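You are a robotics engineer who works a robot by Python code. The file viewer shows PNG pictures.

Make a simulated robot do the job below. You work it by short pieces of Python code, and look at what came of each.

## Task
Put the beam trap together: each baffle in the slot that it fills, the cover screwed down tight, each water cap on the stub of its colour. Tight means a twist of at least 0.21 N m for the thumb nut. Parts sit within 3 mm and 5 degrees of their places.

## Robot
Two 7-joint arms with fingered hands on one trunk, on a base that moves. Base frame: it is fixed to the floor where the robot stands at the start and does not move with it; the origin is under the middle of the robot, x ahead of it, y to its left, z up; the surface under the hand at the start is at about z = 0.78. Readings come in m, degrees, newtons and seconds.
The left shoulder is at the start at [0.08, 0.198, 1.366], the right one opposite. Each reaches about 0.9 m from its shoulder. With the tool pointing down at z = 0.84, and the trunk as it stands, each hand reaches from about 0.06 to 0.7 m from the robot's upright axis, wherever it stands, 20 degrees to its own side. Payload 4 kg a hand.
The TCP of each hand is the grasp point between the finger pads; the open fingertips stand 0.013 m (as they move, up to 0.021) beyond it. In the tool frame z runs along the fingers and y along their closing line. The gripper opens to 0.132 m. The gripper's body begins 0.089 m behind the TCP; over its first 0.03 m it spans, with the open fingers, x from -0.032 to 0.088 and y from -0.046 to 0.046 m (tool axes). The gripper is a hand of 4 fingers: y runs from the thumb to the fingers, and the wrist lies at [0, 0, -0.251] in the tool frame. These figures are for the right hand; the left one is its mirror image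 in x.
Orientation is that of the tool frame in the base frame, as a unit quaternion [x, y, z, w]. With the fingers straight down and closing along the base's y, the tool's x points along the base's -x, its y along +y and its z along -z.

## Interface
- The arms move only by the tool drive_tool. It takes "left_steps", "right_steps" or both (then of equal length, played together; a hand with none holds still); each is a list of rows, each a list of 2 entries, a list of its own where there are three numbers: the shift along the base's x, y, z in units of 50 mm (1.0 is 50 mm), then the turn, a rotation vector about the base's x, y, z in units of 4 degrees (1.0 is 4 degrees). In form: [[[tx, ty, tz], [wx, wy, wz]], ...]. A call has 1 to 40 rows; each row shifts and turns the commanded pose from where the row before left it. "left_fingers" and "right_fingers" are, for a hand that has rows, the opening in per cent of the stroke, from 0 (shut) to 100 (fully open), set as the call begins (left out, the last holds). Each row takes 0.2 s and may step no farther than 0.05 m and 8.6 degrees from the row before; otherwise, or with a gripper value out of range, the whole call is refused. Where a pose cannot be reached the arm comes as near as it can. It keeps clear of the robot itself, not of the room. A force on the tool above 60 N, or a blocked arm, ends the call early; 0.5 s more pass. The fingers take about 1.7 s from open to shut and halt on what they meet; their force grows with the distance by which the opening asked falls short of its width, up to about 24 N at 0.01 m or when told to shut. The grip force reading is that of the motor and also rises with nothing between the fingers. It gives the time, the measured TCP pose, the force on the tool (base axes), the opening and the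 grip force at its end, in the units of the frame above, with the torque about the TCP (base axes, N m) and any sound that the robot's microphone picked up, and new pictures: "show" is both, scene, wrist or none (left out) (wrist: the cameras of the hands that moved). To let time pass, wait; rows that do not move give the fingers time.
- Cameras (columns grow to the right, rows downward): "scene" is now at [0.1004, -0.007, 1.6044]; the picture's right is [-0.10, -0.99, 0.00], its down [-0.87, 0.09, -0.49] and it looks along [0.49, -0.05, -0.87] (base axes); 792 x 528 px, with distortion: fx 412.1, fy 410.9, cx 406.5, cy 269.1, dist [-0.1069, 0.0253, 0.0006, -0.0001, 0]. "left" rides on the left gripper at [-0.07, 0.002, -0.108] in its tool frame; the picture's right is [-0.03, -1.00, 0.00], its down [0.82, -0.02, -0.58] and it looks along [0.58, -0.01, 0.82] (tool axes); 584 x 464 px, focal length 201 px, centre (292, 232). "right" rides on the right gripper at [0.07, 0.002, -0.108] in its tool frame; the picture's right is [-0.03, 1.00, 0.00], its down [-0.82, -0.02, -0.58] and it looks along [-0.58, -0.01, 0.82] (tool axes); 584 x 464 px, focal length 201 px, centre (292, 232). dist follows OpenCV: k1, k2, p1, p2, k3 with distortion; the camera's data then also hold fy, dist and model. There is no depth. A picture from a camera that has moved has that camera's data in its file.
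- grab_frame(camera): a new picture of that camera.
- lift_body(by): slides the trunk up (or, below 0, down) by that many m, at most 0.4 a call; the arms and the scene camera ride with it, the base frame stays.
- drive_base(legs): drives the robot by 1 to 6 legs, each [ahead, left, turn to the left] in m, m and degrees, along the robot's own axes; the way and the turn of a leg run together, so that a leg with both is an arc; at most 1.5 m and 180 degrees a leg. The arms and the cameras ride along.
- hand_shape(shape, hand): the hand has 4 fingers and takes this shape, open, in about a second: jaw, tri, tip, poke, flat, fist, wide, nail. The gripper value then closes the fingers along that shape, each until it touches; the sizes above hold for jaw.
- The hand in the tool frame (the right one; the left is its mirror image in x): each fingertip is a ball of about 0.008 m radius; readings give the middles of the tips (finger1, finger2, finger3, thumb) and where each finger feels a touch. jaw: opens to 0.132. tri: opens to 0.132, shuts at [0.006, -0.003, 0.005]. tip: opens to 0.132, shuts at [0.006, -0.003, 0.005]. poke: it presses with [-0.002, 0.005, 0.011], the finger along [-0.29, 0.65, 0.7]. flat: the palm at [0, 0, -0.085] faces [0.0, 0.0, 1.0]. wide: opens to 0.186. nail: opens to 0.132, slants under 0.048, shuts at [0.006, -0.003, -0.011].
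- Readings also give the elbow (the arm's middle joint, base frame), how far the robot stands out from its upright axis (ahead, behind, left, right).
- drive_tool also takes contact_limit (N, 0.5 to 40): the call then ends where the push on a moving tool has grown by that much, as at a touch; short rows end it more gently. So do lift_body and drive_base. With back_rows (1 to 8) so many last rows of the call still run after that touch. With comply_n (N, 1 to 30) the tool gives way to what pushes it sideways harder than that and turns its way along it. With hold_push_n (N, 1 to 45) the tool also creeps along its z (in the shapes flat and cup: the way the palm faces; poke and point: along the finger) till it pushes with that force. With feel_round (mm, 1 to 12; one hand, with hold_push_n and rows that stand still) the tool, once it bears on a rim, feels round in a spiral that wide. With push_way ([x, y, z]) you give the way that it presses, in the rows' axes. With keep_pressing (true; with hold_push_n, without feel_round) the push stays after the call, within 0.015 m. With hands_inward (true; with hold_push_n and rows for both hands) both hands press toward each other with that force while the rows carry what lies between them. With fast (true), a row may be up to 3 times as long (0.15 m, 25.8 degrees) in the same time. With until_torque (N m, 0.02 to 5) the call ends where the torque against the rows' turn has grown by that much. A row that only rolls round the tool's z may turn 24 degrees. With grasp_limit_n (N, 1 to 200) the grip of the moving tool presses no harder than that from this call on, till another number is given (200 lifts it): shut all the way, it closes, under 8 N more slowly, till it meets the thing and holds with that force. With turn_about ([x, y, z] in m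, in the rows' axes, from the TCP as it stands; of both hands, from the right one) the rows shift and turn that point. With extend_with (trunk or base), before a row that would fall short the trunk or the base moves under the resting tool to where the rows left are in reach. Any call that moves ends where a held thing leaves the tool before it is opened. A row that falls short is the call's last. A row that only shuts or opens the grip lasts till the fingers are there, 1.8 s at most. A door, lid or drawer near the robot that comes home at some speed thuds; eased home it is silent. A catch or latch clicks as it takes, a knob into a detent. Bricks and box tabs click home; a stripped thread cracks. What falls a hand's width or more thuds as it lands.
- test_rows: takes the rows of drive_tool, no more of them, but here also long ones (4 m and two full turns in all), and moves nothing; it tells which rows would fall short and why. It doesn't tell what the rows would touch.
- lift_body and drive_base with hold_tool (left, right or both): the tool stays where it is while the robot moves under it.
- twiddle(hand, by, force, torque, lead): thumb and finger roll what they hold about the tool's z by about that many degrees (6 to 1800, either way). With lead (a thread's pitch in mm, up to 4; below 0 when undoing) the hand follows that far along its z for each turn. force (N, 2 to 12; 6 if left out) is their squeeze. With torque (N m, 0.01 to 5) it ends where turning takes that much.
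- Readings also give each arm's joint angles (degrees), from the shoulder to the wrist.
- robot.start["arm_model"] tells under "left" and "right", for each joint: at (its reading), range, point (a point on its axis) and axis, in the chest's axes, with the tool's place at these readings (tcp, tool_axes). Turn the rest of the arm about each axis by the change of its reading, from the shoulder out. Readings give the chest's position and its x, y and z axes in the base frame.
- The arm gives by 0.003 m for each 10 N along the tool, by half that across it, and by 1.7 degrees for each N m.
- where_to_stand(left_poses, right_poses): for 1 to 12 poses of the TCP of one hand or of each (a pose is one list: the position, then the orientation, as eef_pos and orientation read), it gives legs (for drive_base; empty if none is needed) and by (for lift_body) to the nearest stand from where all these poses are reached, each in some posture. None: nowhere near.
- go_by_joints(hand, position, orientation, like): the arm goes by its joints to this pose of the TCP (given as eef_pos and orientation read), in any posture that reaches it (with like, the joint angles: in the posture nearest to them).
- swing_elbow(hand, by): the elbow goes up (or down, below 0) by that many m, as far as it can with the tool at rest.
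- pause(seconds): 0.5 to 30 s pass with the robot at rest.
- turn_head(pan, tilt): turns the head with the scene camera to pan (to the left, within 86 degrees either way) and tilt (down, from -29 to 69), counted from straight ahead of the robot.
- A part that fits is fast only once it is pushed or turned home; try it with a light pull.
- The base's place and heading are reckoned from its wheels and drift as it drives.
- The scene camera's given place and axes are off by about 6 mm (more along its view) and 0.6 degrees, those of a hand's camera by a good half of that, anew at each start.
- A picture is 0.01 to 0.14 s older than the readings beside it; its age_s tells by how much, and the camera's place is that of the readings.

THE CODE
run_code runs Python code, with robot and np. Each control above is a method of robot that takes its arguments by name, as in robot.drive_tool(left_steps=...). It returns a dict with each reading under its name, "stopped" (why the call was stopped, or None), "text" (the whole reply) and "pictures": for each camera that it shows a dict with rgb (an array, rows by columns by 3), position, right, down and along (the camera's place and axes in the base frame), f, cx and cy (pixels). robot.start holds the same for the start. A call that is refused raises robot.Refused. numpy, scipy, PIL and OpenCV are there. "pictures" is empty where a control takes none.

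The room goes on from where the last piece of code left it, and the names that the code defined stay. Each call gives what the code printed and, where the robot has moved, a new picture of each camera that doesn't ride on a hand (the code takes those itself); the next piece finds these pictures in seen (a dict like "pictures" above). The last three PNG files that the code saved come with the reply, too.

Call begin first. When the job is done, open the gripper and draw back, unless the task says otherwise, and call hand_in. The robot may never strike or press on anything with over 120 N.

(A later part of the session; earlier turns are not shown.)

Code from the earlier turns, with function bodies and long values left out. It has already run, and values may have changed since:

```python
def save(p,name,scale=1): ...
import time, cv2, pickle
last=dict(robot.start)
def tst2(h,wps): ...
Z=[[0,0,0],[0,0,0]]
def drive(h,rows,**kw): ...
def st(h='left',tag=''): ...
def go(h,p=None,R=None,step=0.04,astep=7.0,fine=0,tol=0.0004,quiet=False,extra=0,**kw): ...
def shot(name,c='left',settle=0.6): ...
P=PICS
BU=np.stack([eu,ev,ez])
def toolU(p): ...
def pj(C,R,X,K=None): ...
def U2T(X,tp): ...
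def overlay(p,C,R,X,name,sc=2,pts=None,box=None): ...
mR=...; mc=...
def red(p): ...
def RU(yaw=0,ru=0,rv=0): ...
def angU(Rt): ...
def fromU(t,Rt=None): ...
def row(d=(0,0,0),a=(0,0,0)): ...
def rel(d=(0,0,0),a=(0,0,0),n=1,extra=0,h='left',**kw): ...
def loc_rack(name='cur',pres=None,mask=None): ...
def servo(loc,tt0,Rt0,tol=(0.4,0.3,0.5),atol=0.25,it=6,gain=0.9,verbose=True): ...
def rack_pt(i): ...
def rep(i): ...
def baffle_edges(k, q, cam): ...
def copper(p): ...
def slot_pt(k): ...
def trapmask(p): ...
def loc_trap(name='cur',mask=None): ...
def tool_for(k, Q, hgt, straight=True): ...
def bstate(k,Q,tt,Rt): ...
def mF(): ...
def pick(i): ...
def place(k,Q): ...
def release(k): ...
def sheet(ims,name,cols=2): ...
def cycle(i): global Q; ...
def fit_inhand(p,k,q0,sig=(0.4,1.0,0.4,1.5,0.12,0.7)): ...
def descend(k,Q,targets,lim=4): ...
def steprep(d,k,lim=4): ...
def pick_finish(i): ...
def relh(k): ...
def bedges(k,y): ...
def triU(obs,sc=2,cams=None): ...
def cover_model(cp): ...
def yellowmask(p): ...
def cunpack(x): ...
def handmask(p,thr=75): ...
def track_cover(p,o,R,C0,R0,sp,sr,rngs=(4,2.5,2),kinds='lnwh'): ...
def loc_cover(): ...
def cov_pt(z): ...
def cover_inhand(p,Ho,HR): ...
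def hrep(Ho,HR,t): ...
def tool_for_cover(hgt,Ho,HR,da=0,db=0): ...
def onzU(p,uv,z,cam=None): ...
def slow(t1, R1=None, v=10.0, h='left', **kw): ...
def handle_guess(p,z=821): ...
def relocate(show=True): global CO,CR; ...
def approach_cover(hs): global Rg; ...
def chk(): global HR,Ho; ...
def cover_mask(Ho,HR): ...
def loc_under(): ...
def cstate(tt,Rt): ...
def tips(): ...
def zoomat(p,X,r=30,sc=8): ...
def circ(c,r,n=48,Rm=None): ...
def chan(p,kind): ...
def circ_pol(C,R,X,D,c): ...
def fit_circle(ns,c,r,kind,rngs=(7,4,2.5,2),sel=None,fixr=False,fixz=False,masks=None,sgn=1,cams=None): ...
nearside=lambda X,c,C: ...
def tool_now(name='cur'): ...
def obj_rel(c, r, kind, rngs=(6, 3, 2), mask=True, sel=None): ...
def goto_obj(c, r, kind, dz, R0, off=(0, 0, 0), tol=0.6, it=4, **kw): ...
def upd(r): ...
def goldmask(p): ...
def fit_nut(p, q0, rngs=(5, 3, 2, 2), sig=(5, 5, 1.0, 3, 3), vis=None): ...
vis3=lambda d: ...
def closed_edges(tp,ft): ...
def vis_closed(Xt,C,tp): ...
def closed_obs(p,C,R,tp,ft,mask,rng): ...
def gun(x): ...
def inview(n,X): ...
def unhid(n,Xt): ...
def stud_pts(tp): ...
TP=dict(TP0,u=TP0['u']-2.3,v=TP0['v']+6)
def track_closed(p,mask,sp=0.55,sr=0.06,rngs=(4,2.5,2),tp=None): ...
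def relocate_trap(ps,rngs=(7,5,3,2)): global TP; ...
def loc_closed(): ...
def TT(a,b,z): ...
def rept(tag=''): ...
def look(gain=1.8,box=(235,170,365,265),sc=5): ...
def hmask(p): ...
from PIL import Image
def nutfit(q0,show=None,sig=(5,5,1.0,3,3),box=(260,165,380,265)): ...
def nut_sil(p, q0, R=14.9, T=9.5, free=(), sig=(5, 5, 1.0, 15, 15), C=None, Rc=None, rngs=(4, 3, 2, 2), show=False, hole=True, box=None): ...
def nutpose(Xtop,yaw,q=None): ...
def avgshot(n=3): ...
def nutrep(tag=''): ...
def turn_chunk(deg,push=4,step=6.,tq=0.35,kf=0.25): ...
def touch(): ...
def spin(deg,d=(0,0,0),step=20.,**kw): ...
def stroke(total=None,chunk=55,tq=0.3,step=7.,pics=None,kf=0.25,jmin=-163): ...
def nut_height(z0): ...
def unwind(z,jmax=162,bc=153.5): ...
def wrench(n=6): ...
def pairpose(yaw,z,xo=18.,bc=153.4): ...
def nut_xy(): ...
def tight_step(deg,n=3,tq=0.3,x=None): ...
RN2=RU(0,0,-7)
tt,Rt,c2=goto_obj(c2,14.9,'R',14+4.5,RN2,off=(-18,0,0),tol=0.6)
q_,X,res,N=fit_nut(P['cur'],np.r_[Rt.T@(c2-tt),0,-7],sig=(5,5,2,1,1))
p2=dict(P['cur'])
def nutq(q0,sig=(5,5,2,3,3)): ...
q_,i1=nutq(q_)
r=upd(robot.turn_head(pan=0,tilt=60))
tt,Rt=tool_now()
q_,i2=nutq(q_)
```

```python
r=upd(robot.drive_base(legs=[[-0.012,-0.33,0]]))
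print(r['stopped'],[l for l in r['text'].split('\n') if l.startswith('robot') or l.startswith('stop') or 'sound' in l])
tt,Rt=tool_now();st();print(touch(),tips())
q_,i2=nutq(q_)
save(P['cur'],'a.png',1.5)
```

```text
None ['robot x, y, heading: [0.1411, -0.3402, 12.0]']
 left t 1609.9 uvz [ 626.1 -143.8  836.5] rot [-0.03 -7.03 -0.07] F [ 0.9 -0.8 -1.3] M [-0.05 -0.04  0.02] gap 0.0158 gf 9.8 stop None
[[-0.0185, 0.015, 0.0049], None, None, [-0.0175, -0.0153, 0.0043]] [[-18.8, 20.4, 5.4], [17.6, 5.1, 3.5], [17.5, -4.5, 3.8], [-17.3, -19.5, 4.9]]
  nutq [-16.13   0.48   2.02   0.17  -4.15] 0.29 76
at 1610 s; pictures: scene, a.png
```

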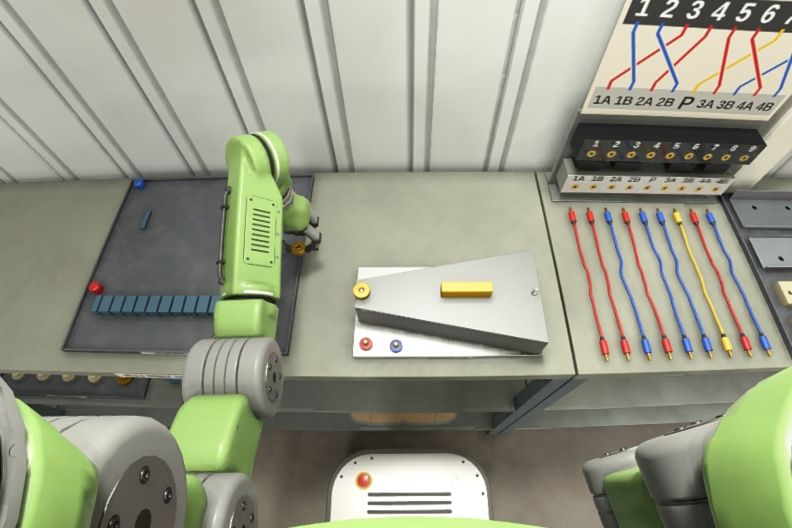

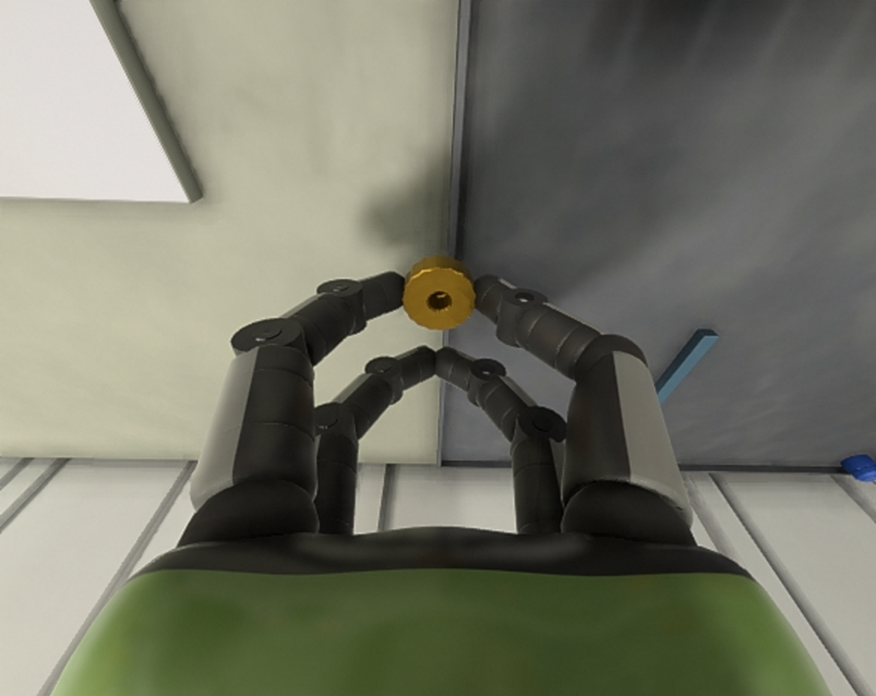

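```python
slow([600,-170,930],RU(0,0,-6),v=20)
slow(TT(40,-60,85),RU(0,0,-6),v=22)
p1=shot('W0')
slow(TT(20,-135,62),RU(0,0,-6),v=15)
p2=shot('W1')
print(TP);relocate_trap([p1,p2]);print(TP)
relocate_trap([p1,p2],rngs=(3,2,2));print(TP)
tt,Rt=rept();t=P['cur']['trk']
X=np.vstack([circ(TT(0,-154,19.5),4,12)[0],circ(TT(0,-154,5.2),4,12)[0]])
overlay(P['cur'],t['C'],t['R'],X,'a.png',2);print(last['left_joint angles'])
```

```text
{'u': np.float64(495.2251091257645), 'v': np.float64(-429.01862849368814), 'z': 853.6, 'yaw': np.float64(-0.2916850390682565), 'Lo': np.float64(166.0136489758877), 'Li': np.float64(141.66664344770314), 'w0': np.float64(59.958893858081), 's': np.float64(0.20018364589969062), 'wi': np.float64(43.98585093891848), 'hm': np.float64(3.3684879138493558), 'H': np.float64(60.4653478854573), 'Lp': np.float64(172.8530111113785), 'ap': np.float64(93.57345293096853), 'pitch': np.float64(19.938724770954384), 'b0': np.float64(0.01627994409838354)}
   [ 493.64 -434.38  853.     -0.22] 0.1 166
   [ 493.11 -431.4   851.14   -0.34] 0.41 108
{'u': np.float64(493.375842909723), 'v': np.float64(-432.8892583691785), 'z': 853.6, 'yaw': np.float64(-0.28094428112040126), 'Lo': np.float64(166.0136489758877), 'Li': np.float64(141.66664344770314), 'w0': np.float64(59.958893858081), 's': np.float64(0.20018364589969062), 'wi': np.float64(43.98585093891848), 'hm': np.float64(3.3684879138493558), 'H': np.float64(60.4653478854573), 'Lp': np.float64(172.8530111113785), 'ap': np.float64(93.57345293096853), 'pitch': np.float64(19.938724770954384), 'b0': np.float64(0.01627994409838354)}
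   [ 493.16 -434.03  853.66   -0.18] 0.15 170
   [ 492.85 -433.58  852.02   -0.13] 0.2 114
{'u': np.float64(493.0061826282525), 'v': np.float64(-433.80409226366316), 'z': 853.6, 'yaw': np.float64(-0.1540778486368716), 'Lo': np.float64(166.0136489758877), 'Li': np.float64(141.66664344770314), 'w0': np.float64(59.958893858081), 's': np.float64(0.20018364589969062), 'wi': np.float64(43.98585093891848), 'hm': np.float64(3.3684879138493558), 'H': np.float64(60.4653478854573), 'Lp': np.float64(172.8530111113785), 'ap': np.float64(93.57345293096853), 'pitch': np.float64(19.938724770954384), 'b0': np.float64(0.01627994409838354)}
 abz [  21.14 -130.88   62.61] ang [ 0.06 -5.99  0.  ] F [-0.3  0.  -0.9] M [ 0.    0.01 -0.02] gf 10.3 res 0.18 114
[-49.6, 20.8, 45.2, 46.3, 122.4, 138.5, 84.9]
at 1621 s; pictures: scene, a.png
```

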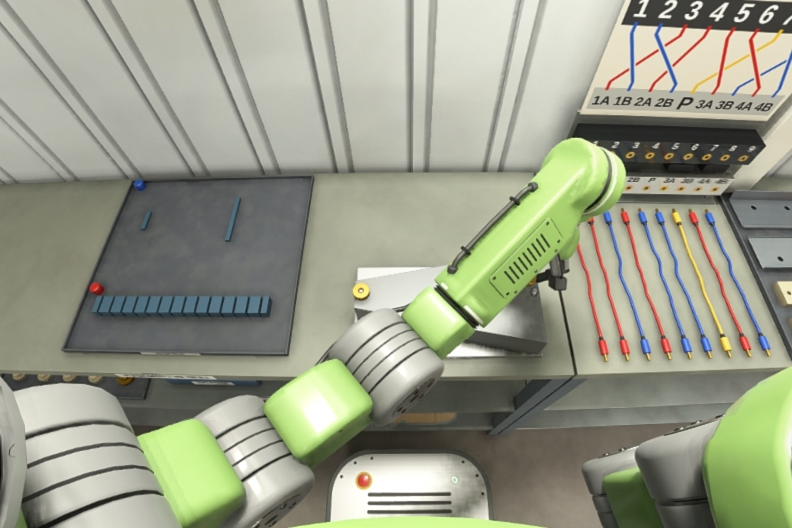

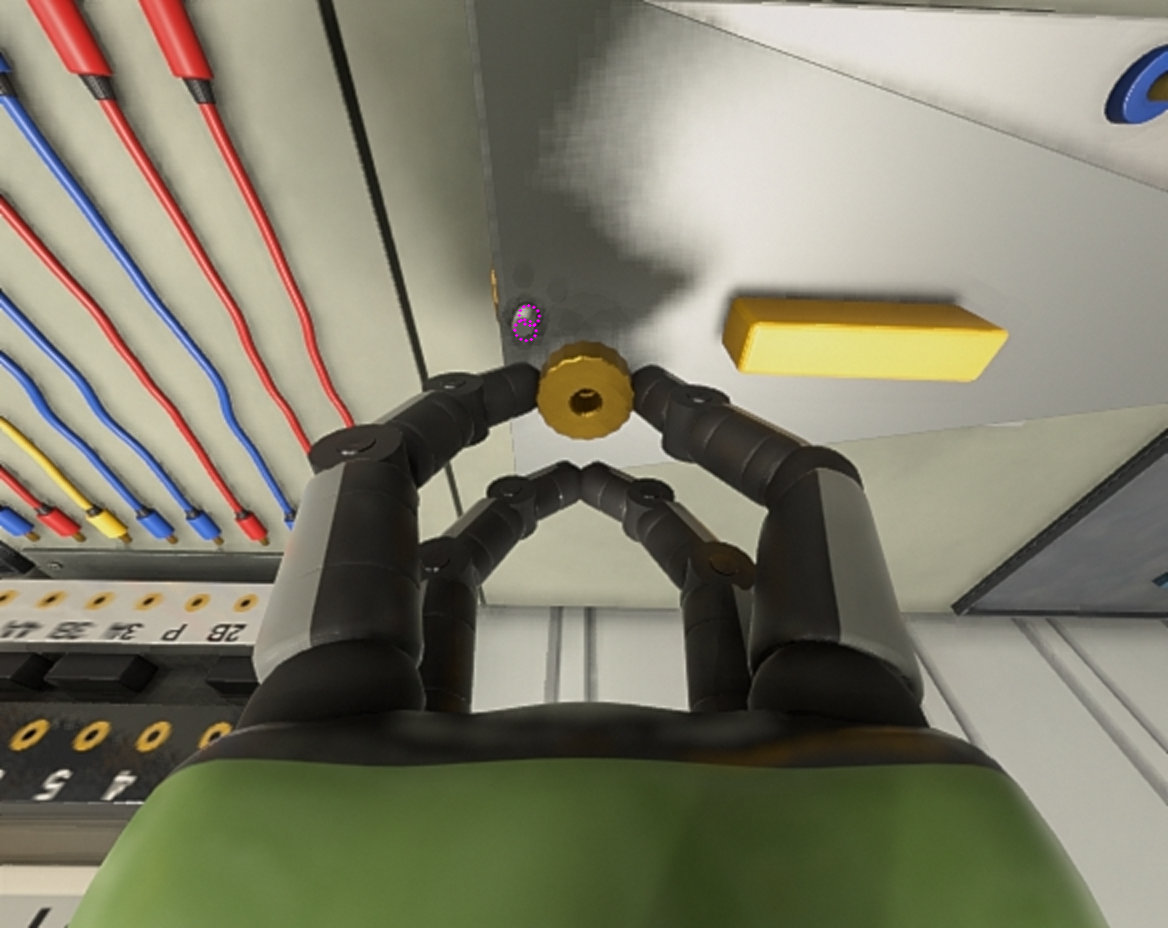

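```python
SB=-154
QN=np.array([-16.6,0.5,0.9,0.3,-5.8])
servo(loc_closed,*nutpose(TT(22,-154,44),0),tol=(0.8,0.8,1),atol=0.4,it=3,verbose=False)
nutrep();t=P['cur']['trk'];pa=avgshot()
X=np.vstack([circ(TT(0,-154,19.5),4,12)[0],circ(TT(0,-154,5.2),4,12)[0]])
c=pj(t['C'],t['R'],TT(0,-154,12)[None])[0][0].astype(int)
p2=dict(pa);p2['rgb']=np.clip(pa['rgb']*2,0,255)
box=(c[0]-22,c[1]-22,c[0]+22,c[1]+26)
i1=overlay(p2,t['C'],t['R'],X,None,16,box=box);i2=overlay(p2,t['C'],t['R'],X[:0],None,16,box=box)
sheet([i1,i2],'a.png');q_,i3=nutq(QN,sig=(5,5,0.7,2,2));Image.fromarray(i3).save('b.png')
```

```text
top [  21.84 -154.02   43.7 ] tilt [0.2 0.3] yaw -0.0 F [-0.1  0.  -0.6] Mn [-0.03 -0.03 -0.02] j7 90.9 res 0.27 53
  nutq [-16.32   0.5    1.73   0.64  -6.65] 0.38 69
at 1626 s; pictures: scene, a.png, b.png
```

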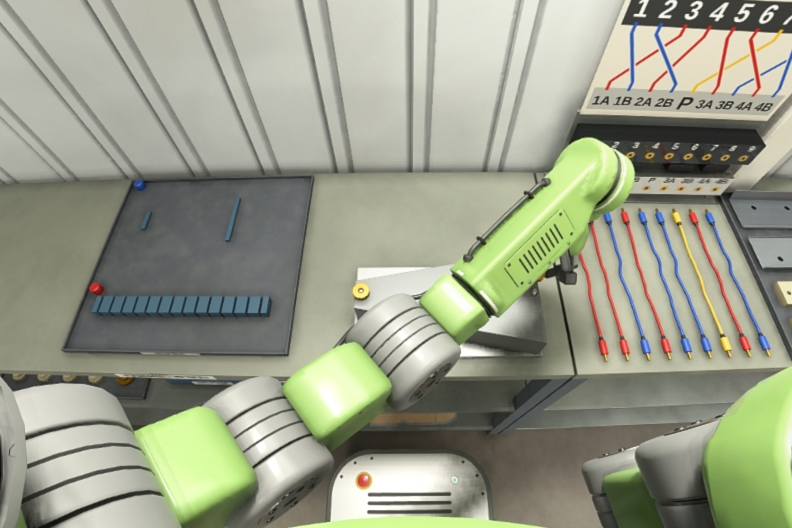

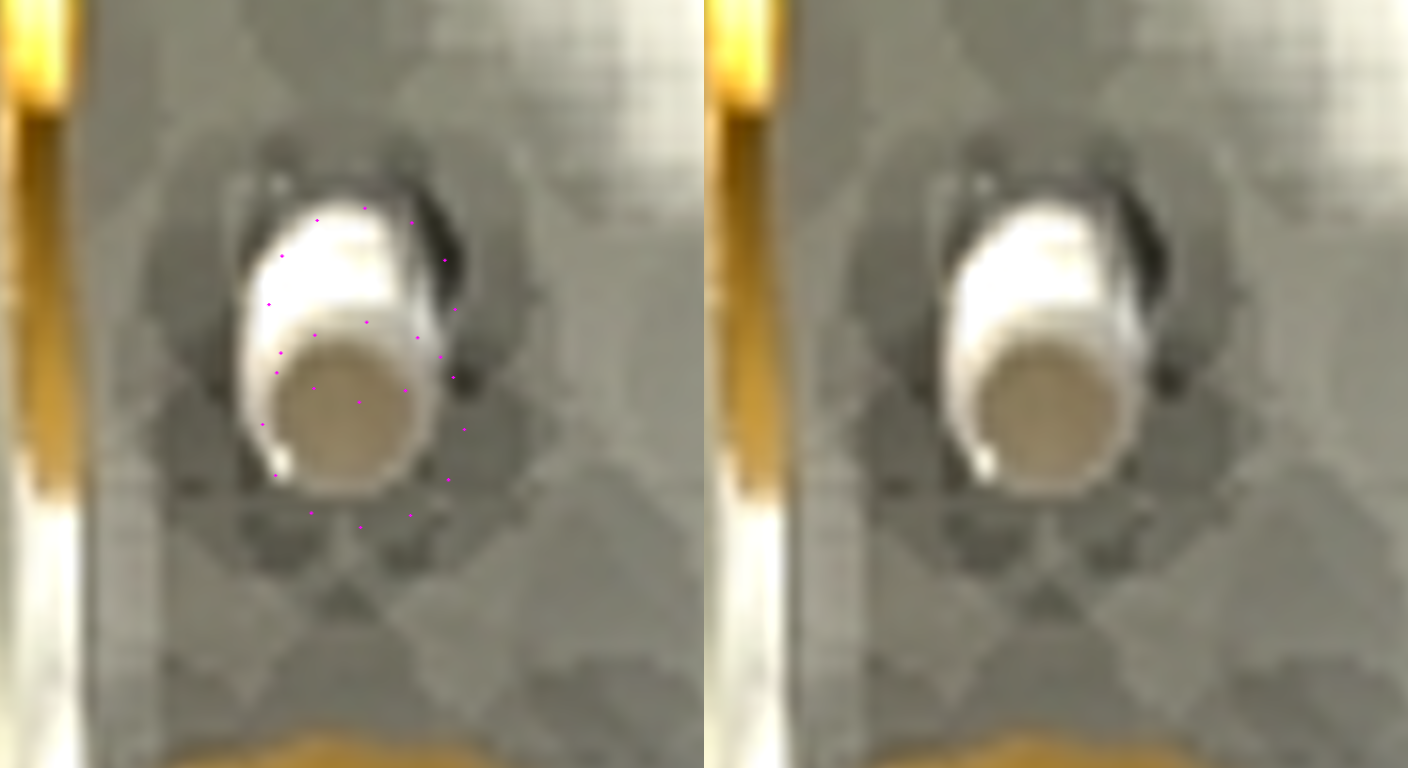

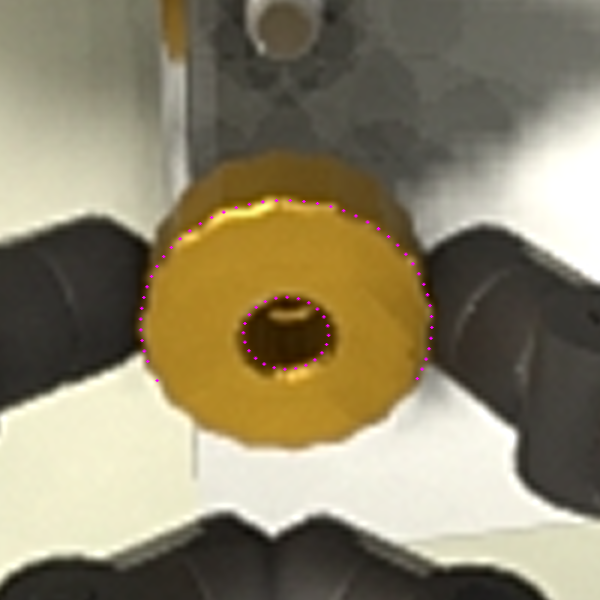

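```python
QN=np.array([-16.4,0.5,1.5,0.6,-6.5])
S2=(-0.7,-154.8)
rel((-21,-0.8,-3),n=6,extra=1)
servo(loc_closed,*nutpose(TT(*S2,39),0),tol=(0.4,0.4,1),atol=0.4,it=4)
nutrep()
r=rel((0,0,-12),n=12,contact_limit=2.5,extra=2)
nutrep();q_,i1=nutq(QN,sig=(5,5,0.7,2,2))
r=drive('left',[Z]*10,hold_push_n=3,push_way=[0,0,-1])
nutrep();q_,i2=nutq(QN,sig=(5,5,0.7,2,2));print(touch())
sheet([i1,i2],'a.png')
```

```text
servo 0 e [-4.07 -1.19 -0.13] ea [-0.63 -0.45  0.02] x [0.6 0.3 0.6] res 0.1 72
  servo 1 e [ 1.07 -0.2  -0.87] ea [-0.13 -0.04 -0.05] x [0.3 0.1 0.6] res 0.18 80
  servo 2 e [-0.59  0.3   0.69] ea [-0.16 -0.04  0.01] x [-0.   0.7  0.3] res 0.17 76
  servo 3 e [-0.74  0.32 -0.35] ea [-0.13 -0.08  0.01] x [-0.6  0.2  0.8] res 0.1 77
  servo 4 e [-0.46  0.55  0.04] ea [-0.12 -0.08  0.02] x [-0.6  0.2  0.8] res 0.12 75
 top [  -0.2  -155.19   38.88] tilt [-0.1  0.1] yaw -0.0 F [-0.1  0.1 -0.7] Mn [ 0.02 -0.01 -0.02] j7 91.5 res 0.13 78
   >> stopped in row 10 (left hand): the force on the tool changed by as much as was asked; the commanded pose now lies on the row's line, as far along as the tool got
 top [  -1.98 -155.68   32.18] tilt [-0.1  0.2] yaw -0.0 F [-0.   0.4  0.7] Mn [-0.05 -0.   -0.  ] j7 92.4 res 0.16 78
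  nutq [-16.48   0.3    1.61   2.18  -4.67] 0.29 77
 top [  -2.8  -155.72   32.08] tilt [-0.1  0.2] yaw 0.0 F [-0.6  0.1  2.2] Mn [ 0.01 -0.03  0.  ] j7 92.5 res 0.19 77
  nutq [-16.98   0.46   1.15   3.09  -1.9 ] 0.32 76
[[-0.0188, 0.015, 0.0049], None, None, [-0.0181, -0.0147, 0.0059]]
at 1639 s; pictures: scene, a.png
```

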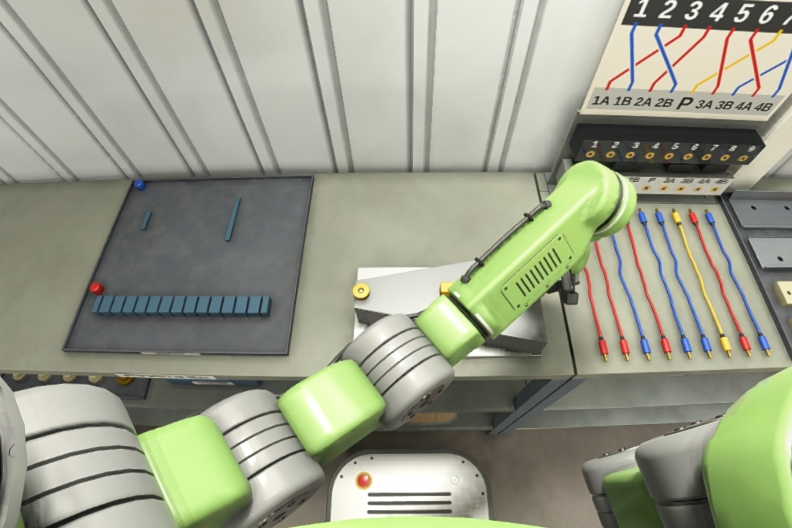

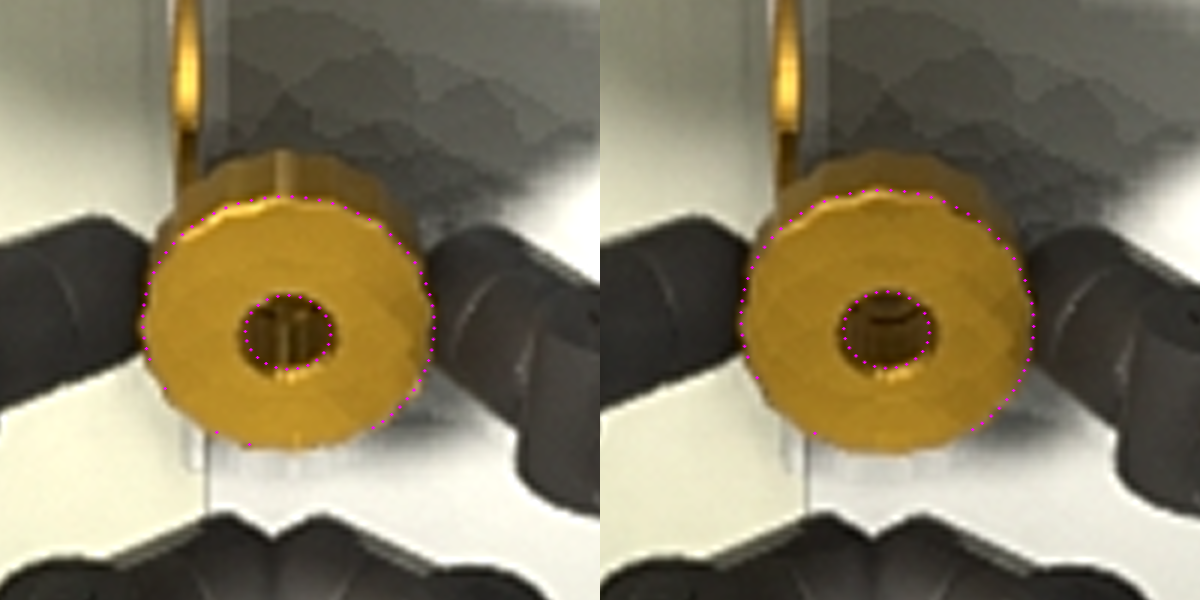

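```python
r=rel((2.3,0.8,0),n=4,extra=6,hold_push_n=3,push_way=[0,0,-1])
nutrep();q_,i1=nutq(QN,sig=(5,5,0.7,2,2));print(touch())
r=drive('left',[Z]*8,hold_push_n=3,push_way=[0,0,-1])
nutrep();q_,i2=nutq(QN,sig=(5,5,0.7,2,2));print(touch())
sheet([i1,i2],'a.png')
```

```text
top [   0.43 -154.73   23.49] tilt [-0.   0.2] yaw 0.0 F [0.5 0.5 1.5] Mn [ 0.05 -0.    0.01] j7 93.5 res 0.24 67
  nutq [-16.21   0.57   1.27   1.89  -3.71] 0.26 89
[[-0.0181, 0.015, 0.0049], None, None, [-0.0177, -0.0147, 0.0048]]
 top [   0.29 -154.76   23.25] tilt [-0.2  0.2] yaw 0.0 F [1.2 0.4 2.6] Mn [ 0.01  0.01 -0.  ] j7 93.5 res 0.17 66
  nutq [-16.03   0.45   1.11   1.49  -3.93] 0.25 90
[[-0.019, 0.0148, 0.0051], None, None, [-0.0185, -0.0149, 0.0049]]
at 1644 s; pictures: scene, a.png
```

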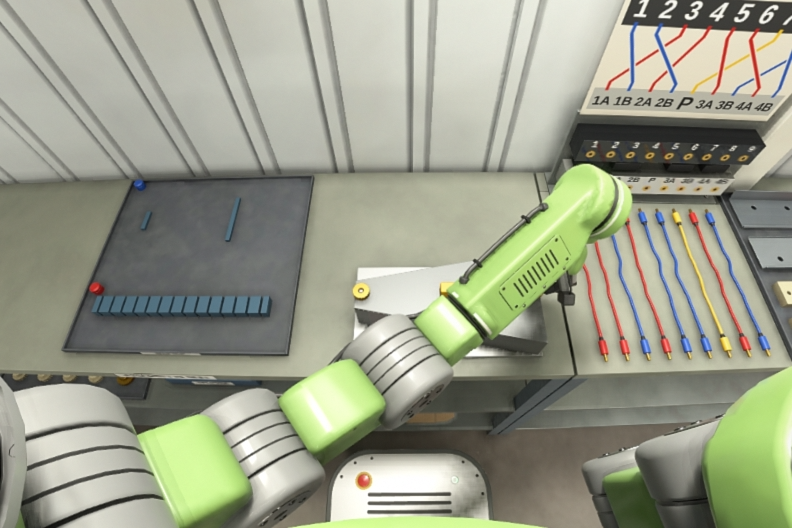

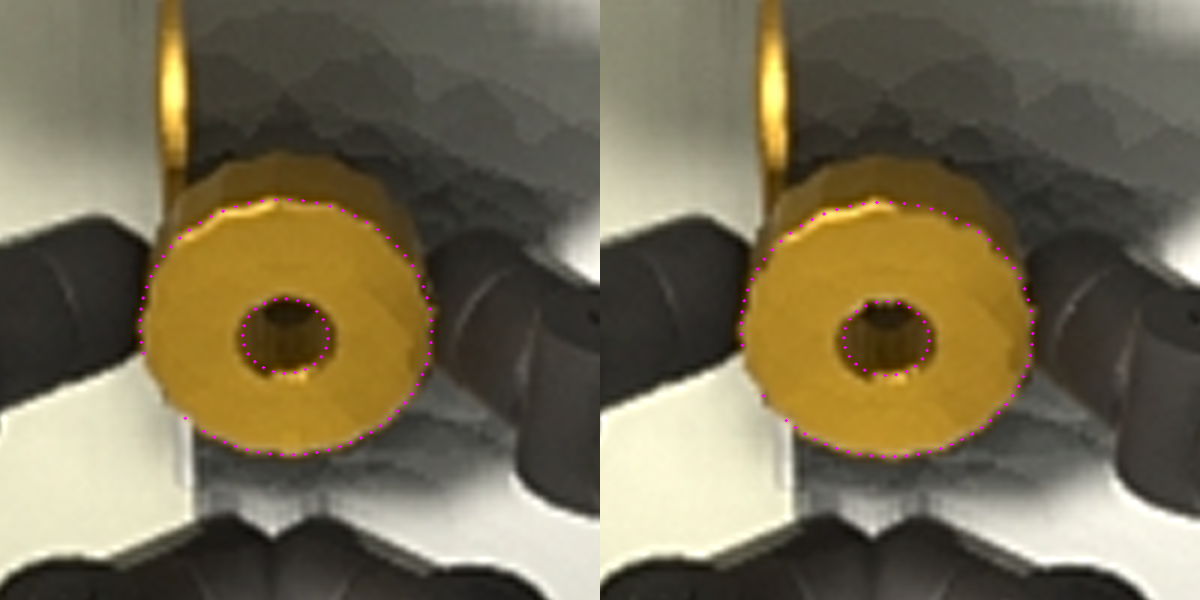

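```python
print(tst2('left',[fromU(*nutpose(TT(*S2,23.3),y)) for y in (-45,-90,-135,-180,-225,-250)]))
def turn_chunk2(deg,q,push=3,step=6.,tq=0.25):
    tt,Rt=toolU(P['cur']);ta=Rt@q[:3];F=Rt.T@mF()
    d=Rt@np.array([np.clip(q[0]-QN[0],-1,1)*0.7,np.clip(F[1]*0.2,-1,1),0]);d[2]=0
    n=int(np.ceil(abs(deg)/step))
    r=drive('left',[row(d/n,(0,0,-deg/n))]*n,turn_about=list(map(float,BU.T@ta/1000)),until_torque=tq,hold_push_n=push,push_way=[0,0,-1])
    return r
ims=[]
for k in range(9):
    left=last['left_joint angles'][6]+160
    if left<8: break
    r=turn_chunk2(min(30,left),q_);nutrep();q_,im=nutq(q_,sig=(5,5,0.3,1,1));ims.append(cv2.resize(im,(400,400),interpolation=cv2.INTER_AREA))
    if r['stopped'] or abs(q_[0]-QN[0])>2.5 or np.linalg.norm(mF()[:2])>9: break
print(touch());sheet(ims,'a.png',4)
```

```text
11 every row is in reach
 top [   0.88 -155.2    23.83] tilt [-0.2  0.3] yaw -29.8 F [ 0.2 -0.9  2.6] Mn [ 0.03 -0.03  0.01] j7 66.0 res 0.13 44
  nutq [-16.04   0.67   1.08   1.82  -4.04] 0.31 78
 top [   0.46 -155.65   24.16] tilt [-0.1  0.1] yaw -59.7 F [-0.2 -0.4  2.3] Mn [-0.01  0.02 -0.03] j7 37.2 res 0.17 53
  nutq [-16.11   0.63   1.12   1.24  -4.75] 0.34 78
 top [   0.56 -155.64   23.86] tilt [ 0.  -0.3] yaw -89.7 F [-0.6 -0.7  1.2] Mn [0.02 0.   0.02] j7 7.3 res 0.28 56
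  nutq [-15.98   0.85   1.31   0.15  -6.12] 0.35 95
 top [   0.51 -156.85   23.47] tilt [-0.2  0.1] yaw -119.7 F [-2.2  1.4  2.3] Mn [-0.02  0.02 -0.01] j7 -23.4 res 0.11 51
  nutq [-15.84   1.3    1.24   0.65  -5.69] 0.3 96
 top [   0.01 -156.99   22.98] tilt [-0.1 -0. ] yaw -149.6 F [-1.5  2.4  2.6] Mn [0.03 0.03 0.01] j7 -53.9 res 0.11 41
  nutq [-15.78   1.45   1.27   0.22  -5.33] 0.26 96
 top [  -0.89 -157.09   22.62] tilt [-0.1  0.2] yaw -179.8 F [-0.3  3.8  2.7] Mn [0.04 0.01 0.05] j7 -83.9 res 0.12 60
  nutq [-15.71   1.94   1.22   0.4   -5.15] 0.25 94
 top [  -1.41 -156.11   22.33] tilt [0.1 0.1] yaw 150.1 F [2.8 2.8 2. ] Mn [ 0.06 -0.03  0.02] j7 -112.9 res 0.19 155
  nutq [-16.37   1.93   1.18   1.18  -3.71] 0.29 91
 top [  -1.18 -155.14   22.39] tilt [-0.2  0.2] yaw 120.1 F [2.3 1.8 1.3] Mn [ 0.01 -0.04  0.1 ] j7 -140.8 res 0.07 67
  nutq [-16.34   1.9    1.01   0.1   -3.39] 0.29 88
 top [  -0.6  -154.54   21.84] tilt [0.2 0.1] yaw 101.0 F [2.4 1.3 2.4] Mn [ 0.01 -0.01  0.04] j7 -157.7 res 0.18 80
  nutq [-16.1    1.57   0.93  -0.48  -3.  ] 0.29 95
[[-0.019, 0.0154, 0.0054], None, None, [-0.0179, -0.0129, 0.0051]]
at 1663 s; pictures: scene, a.png
```

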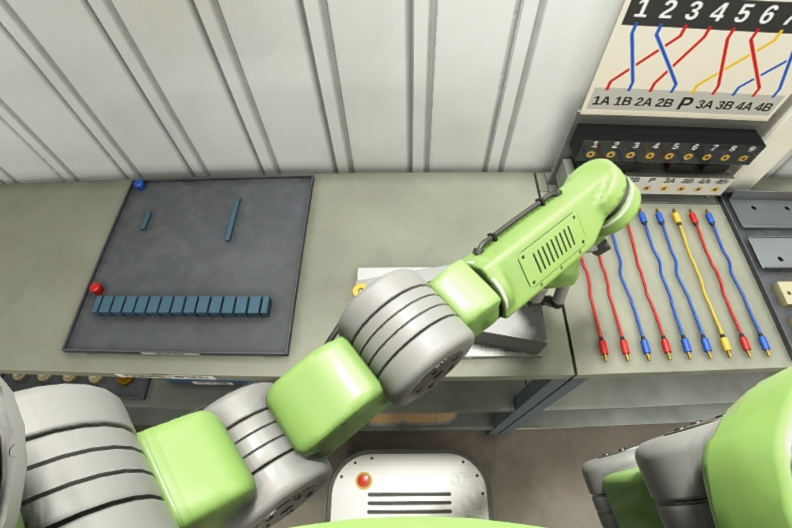

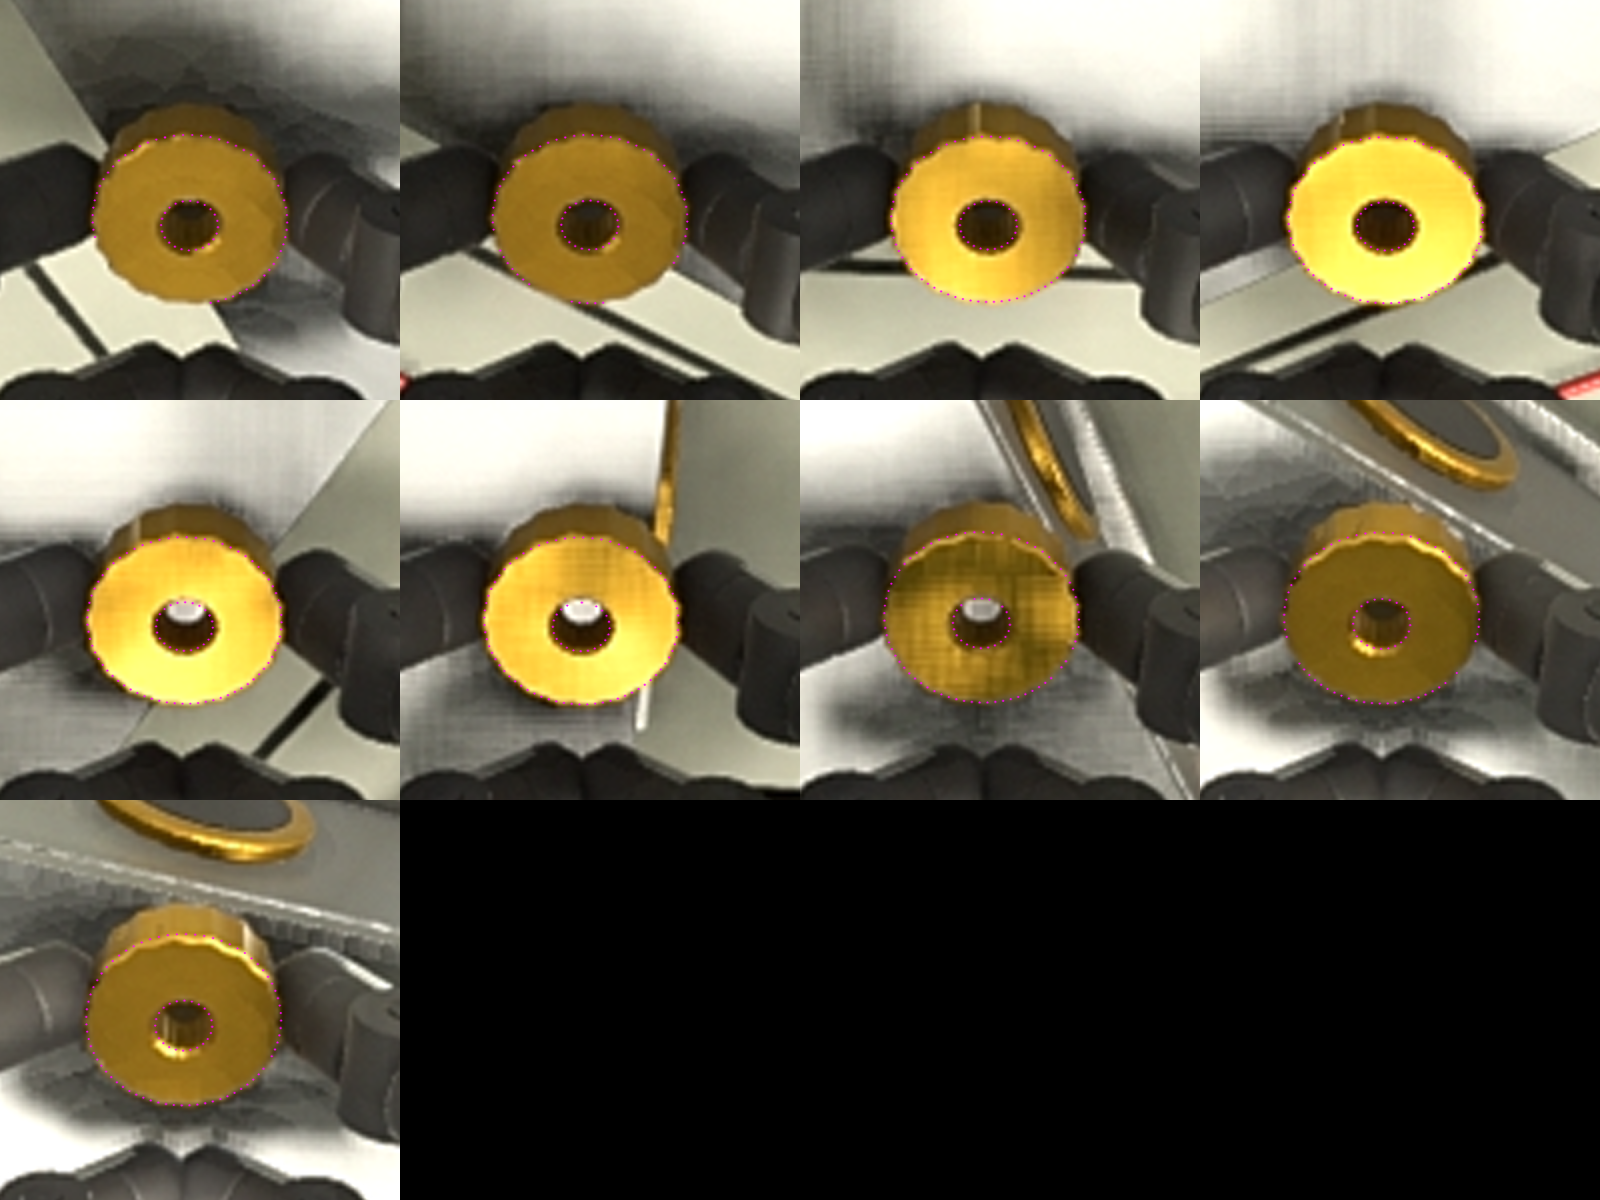

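```python
r=rel((0,0,3),n=3,extra=2,contact_limit=5)
nutrep();q_,im=nutq(q_,sig=(5,5,0.3,1,1))
r=rel((0,0,-1),n=1)
r=drive('left',[Z]*7,fingers=34)
print(touch())
r=rel((0,0,25),n=5,contact_limit=4)
go('left',*fromU(TT(0,-155,52),RU(100)),astep=4,step=0.01,quiet=True)
spin(260,step=15)
r=drive('left',[Z]*3,fingers=24)
servo(loc_closed,TT(-0.3,-155.5,44),RU(0),tol=(1,1,1),atol=0.4,it=2,verbose=False)
tt,Rt=rept();print('readings',U2T(toolU(P['cur'])[0],TP),last['left_joint angles'])
pa=avgshot()
x,im=nut_sil(pa,np.r_[Rt.T@(TT(-0.3,-155.5,23.5)-tt),0,0],T=9.8,sig=(3,3,3,3,3),show=True)
q_,i2=nutq(x[:5],sig=(5,5,3,1,1))
print(U2T(tt+Rt@x[:3],TP),U2T(tt+Rt@q_[:3],TP))
Image.fromarray(im).save('a.png');save(pa,'b.png',1.5)
```

```text
top [  -0.62 -154.31   22.68] tilt [0.1 0.3] yaw 101.1 F [ 3.  -0.4 -3.2] Mn [-0.04 -0.01  0.01] j7 -160.0 res 0.18 78
  nutq [-16.75   1.31   1.05  -0.48  -3.74] 0.24 94
[None, None, None, None]
 abz [  -0.7  -155.74   44.65] ang [-0.01  0.21 -0.21] F [ 0.1 -0.2 -0.2] M [-0.05 -0.03 -0.03] gf 0.0 res 0.26 108
readings [  -0.5789 -156.3922   43.7852] [-50.9, 35.4, 17.7, 60.9, 117.6, 151.0, 77.9]
  nut [-0.02 -1.47 19.59 -1.26  1.28 14.9   9.8 ] sd [0.3 0.2 0.6 1.4 1.3] res 0.22 50 21 32
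  nutq [ 3.18 -1.85 25.67 -0.54  1.66] 0.37 71
[  -0.7838 -154.2712   25.0528] [   2.3901 -153.8998   18.9615]
at 1678 s; pictures: scene, a.png, b.png
```

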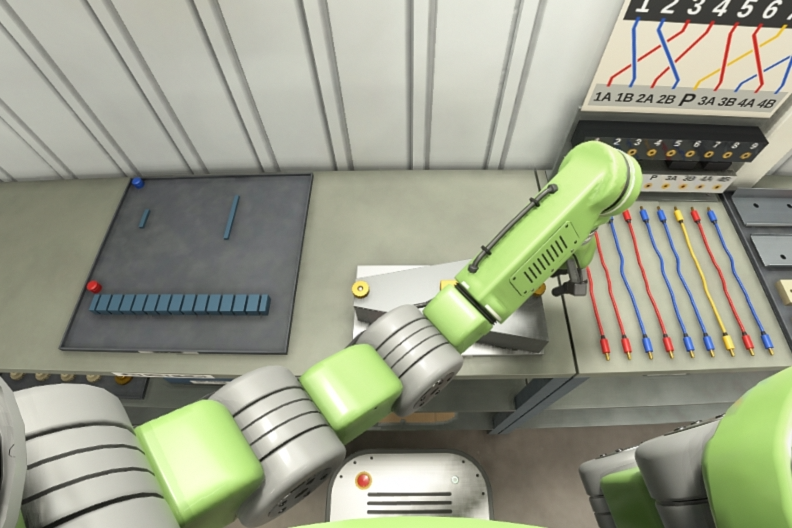

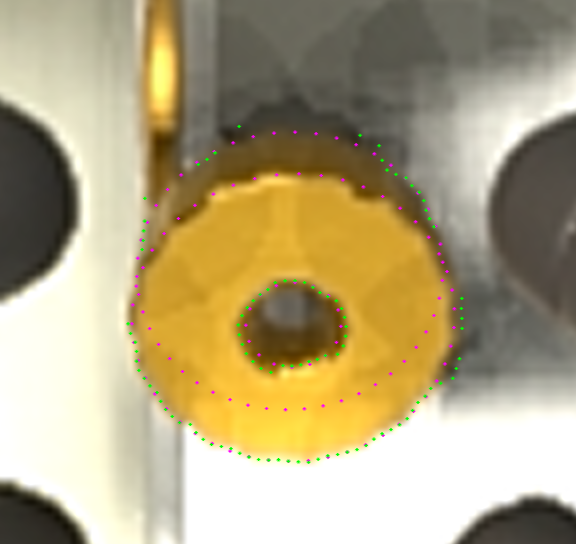

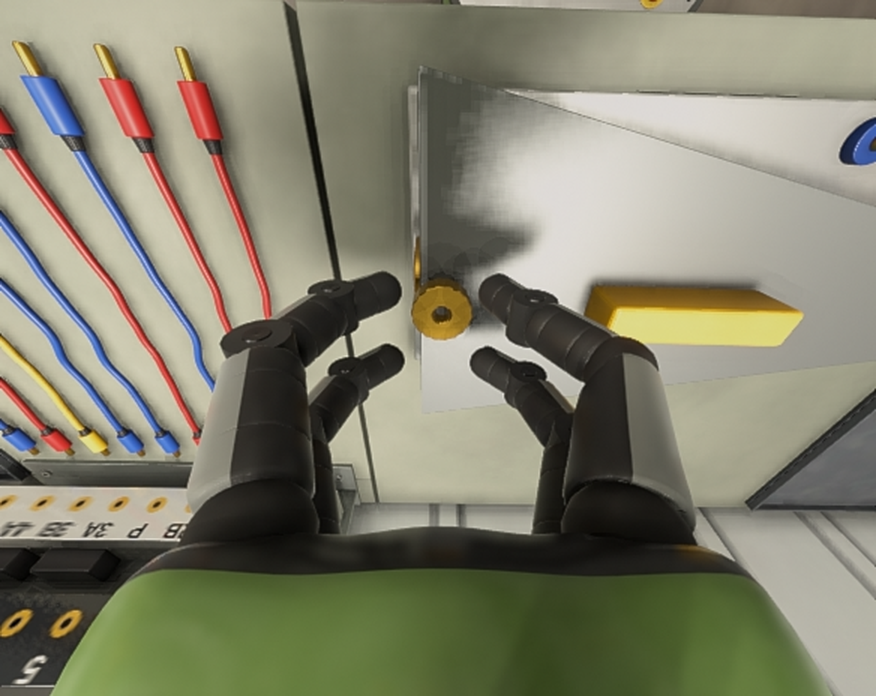

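```python
def unwind2(z,jmax=160,c=(-0.4,-154.8)):
    r=drive('left',[Z]*5,fingers=24)
    assert all(x is None for x in touch()),touch()
    deg=jmax-last['left_joint angles'][6]
    spin(deg,step=15,until_torque=0.3)
    yaw=angU(toolU(shot('cur'))[1])[2]
    servo(loc_closed,TT(*c,z),RU(yaw),tol=(0.6,0.6,0.7),atol=0.5,it=3,verbose=False)
    tt,Rt=rept('unwound');pa=avgshot()
    x=nut_sil(pa,[0,0,1,0,0],T=9.8,sig=(3,3,3,1,1));print('  nut in trap',np.round(U2T(tt+Rt@x[:3],TP),1),'readings z',round(U2T(toolU(P['cur'])[0],TP)[2],1))
    return x
unwind2(36)
r=rel((0,0,-11.5),n=5,contact_limit=3,extra=1)
x=unwind2(24.3)
r=drive('left',[Z]*6,fingers=3,grasp_limit_n=6)
rept();print(touch(),tips(),last['left_finger_gap'])
ims=[]
r=stroke(pics=ims,tq=0.13,step=6,chunk=48);print(touch(),tips(),last['left_joint angles'])
sheet(ims,'a.png',4)
```

```text
unwound abz [  -0.81 -154.1    35.6 ] ang [ 0.34  0.02 81.58] F [-0.   0.   0.1] M [-0.   -0.02 -0.03] gf 0.0 res 0.26 68
  nut [-0.65  0.86  9.32  0.7  -0.16 14.9   9.8 ] sd [0.4 0.1 0.6 0.8 0.8] res 0.27 50 15 32
  nut in trap [  -0.1 -154.8   26.3] readings z 35.0
unwound abz [   0.15 -154.21   23.39] ang [ 0.45  0.16 79.09] F [-0.2  0.1  0.3] M [ 0.02 -0.01  0.01] gf 0.0 res 0.33 38
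  nut [-2.06 -0.27 -2.5  -0.06 -0.12 14.9   9.8 ] sd [0.3 0.1 0.5 0.8 0.8] res 0.28 49 19 32
  nut in trap [  -0.5 -156.2   25.9] readings z 22.6
 abz [   0.06 -152.47   23.4 ] ang [ 0.5   0.13 79.17] F [-0.6  0.4  0. ] M [-0.03 -0.03  0.03] gf 4.5 res 0.25 46
[[-0.0133, 0.0088, 0.0044], [0.0131, 0.0063, 0.005], [0.0128, -0.0062, 0.0052], [-0.0137, -0.0078, 0.0046]] [[-17.5, 11.1, 4.1], [18.6, 8.8, 5.1], [18.0, -9.4, 4.9], [-18.8, -10.0, 5.3]] 0.0056
Mend 0.06 abz [   0.72 -153.92   24.68] ang [ 0.22  0.29 30.84] F [-0.2  0.5 -0. ] M [-0.   -0.05  0.03] gf 1.2 res 0.15 163
Mend -0.01 abz [   0.56 -154.88   24.03] ang [  0.32  -0.13 -17.05] F [-0.8  0.2  0.1] M [-0.03 -0.03  0.06] gf 2.9 res 0.22 81
Mend 0.00 abz [   1.31 -155.25   25.87] ang [  0.31   0.02 -65.25] F [ 2.3 -2.3 -0. ] M [-0.01 -0.04  0.04] gf 0.5 res 0.1 58
Mend 0.07 abz [   1.01 -155.99   25.2 ] ang [  -0.      0.21 -113.  ] F [-0.4 -2.9  0.1] M [0.   0.01 0.06] gf 0.7 res 0.14 57
Mend 0.02 abz [  -0.08 -157.86   25.04] ang [  -0.37    0.15 -161.43] F [-3.3  0.1 -1.1] M [-0.02  0.02  0.03] gf 1.1 res 0.2 68
Mend 0.02 abz [  -1.52 -156.21   24.58] ang [ -0.16  -0.23 150.84] F [-2.3  0.9  0. ] M [-0.01 -0.02  0.06] gf 0.4 res 0.13 162
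Mend 0.01 abz [  -2.13 -154.76   22.89] ang [  0.29   0.11 104.99] F [-1.3  4.   1.7] M [0.06 0.02 0.02] gf 0.5 res 0.15 47
[[-0.0127, 0.0091, 0.0052], [0.0147, 0.0067, 0.005], [0.0139, -0.0065, 0.0048], [-0.0136, -0.0052, 0.0047]] [[-17.8, 13.6, 5.7], [17.4, 10.4, 6.1], [18.0, -10.6, 5.5], [-19.4, -8.8, 5.2]] [-50.9, 24.6, 46.9, 31.0, 134.0, 128.8, -160.5]
at 1718 s; pictures: scene, a.png
```

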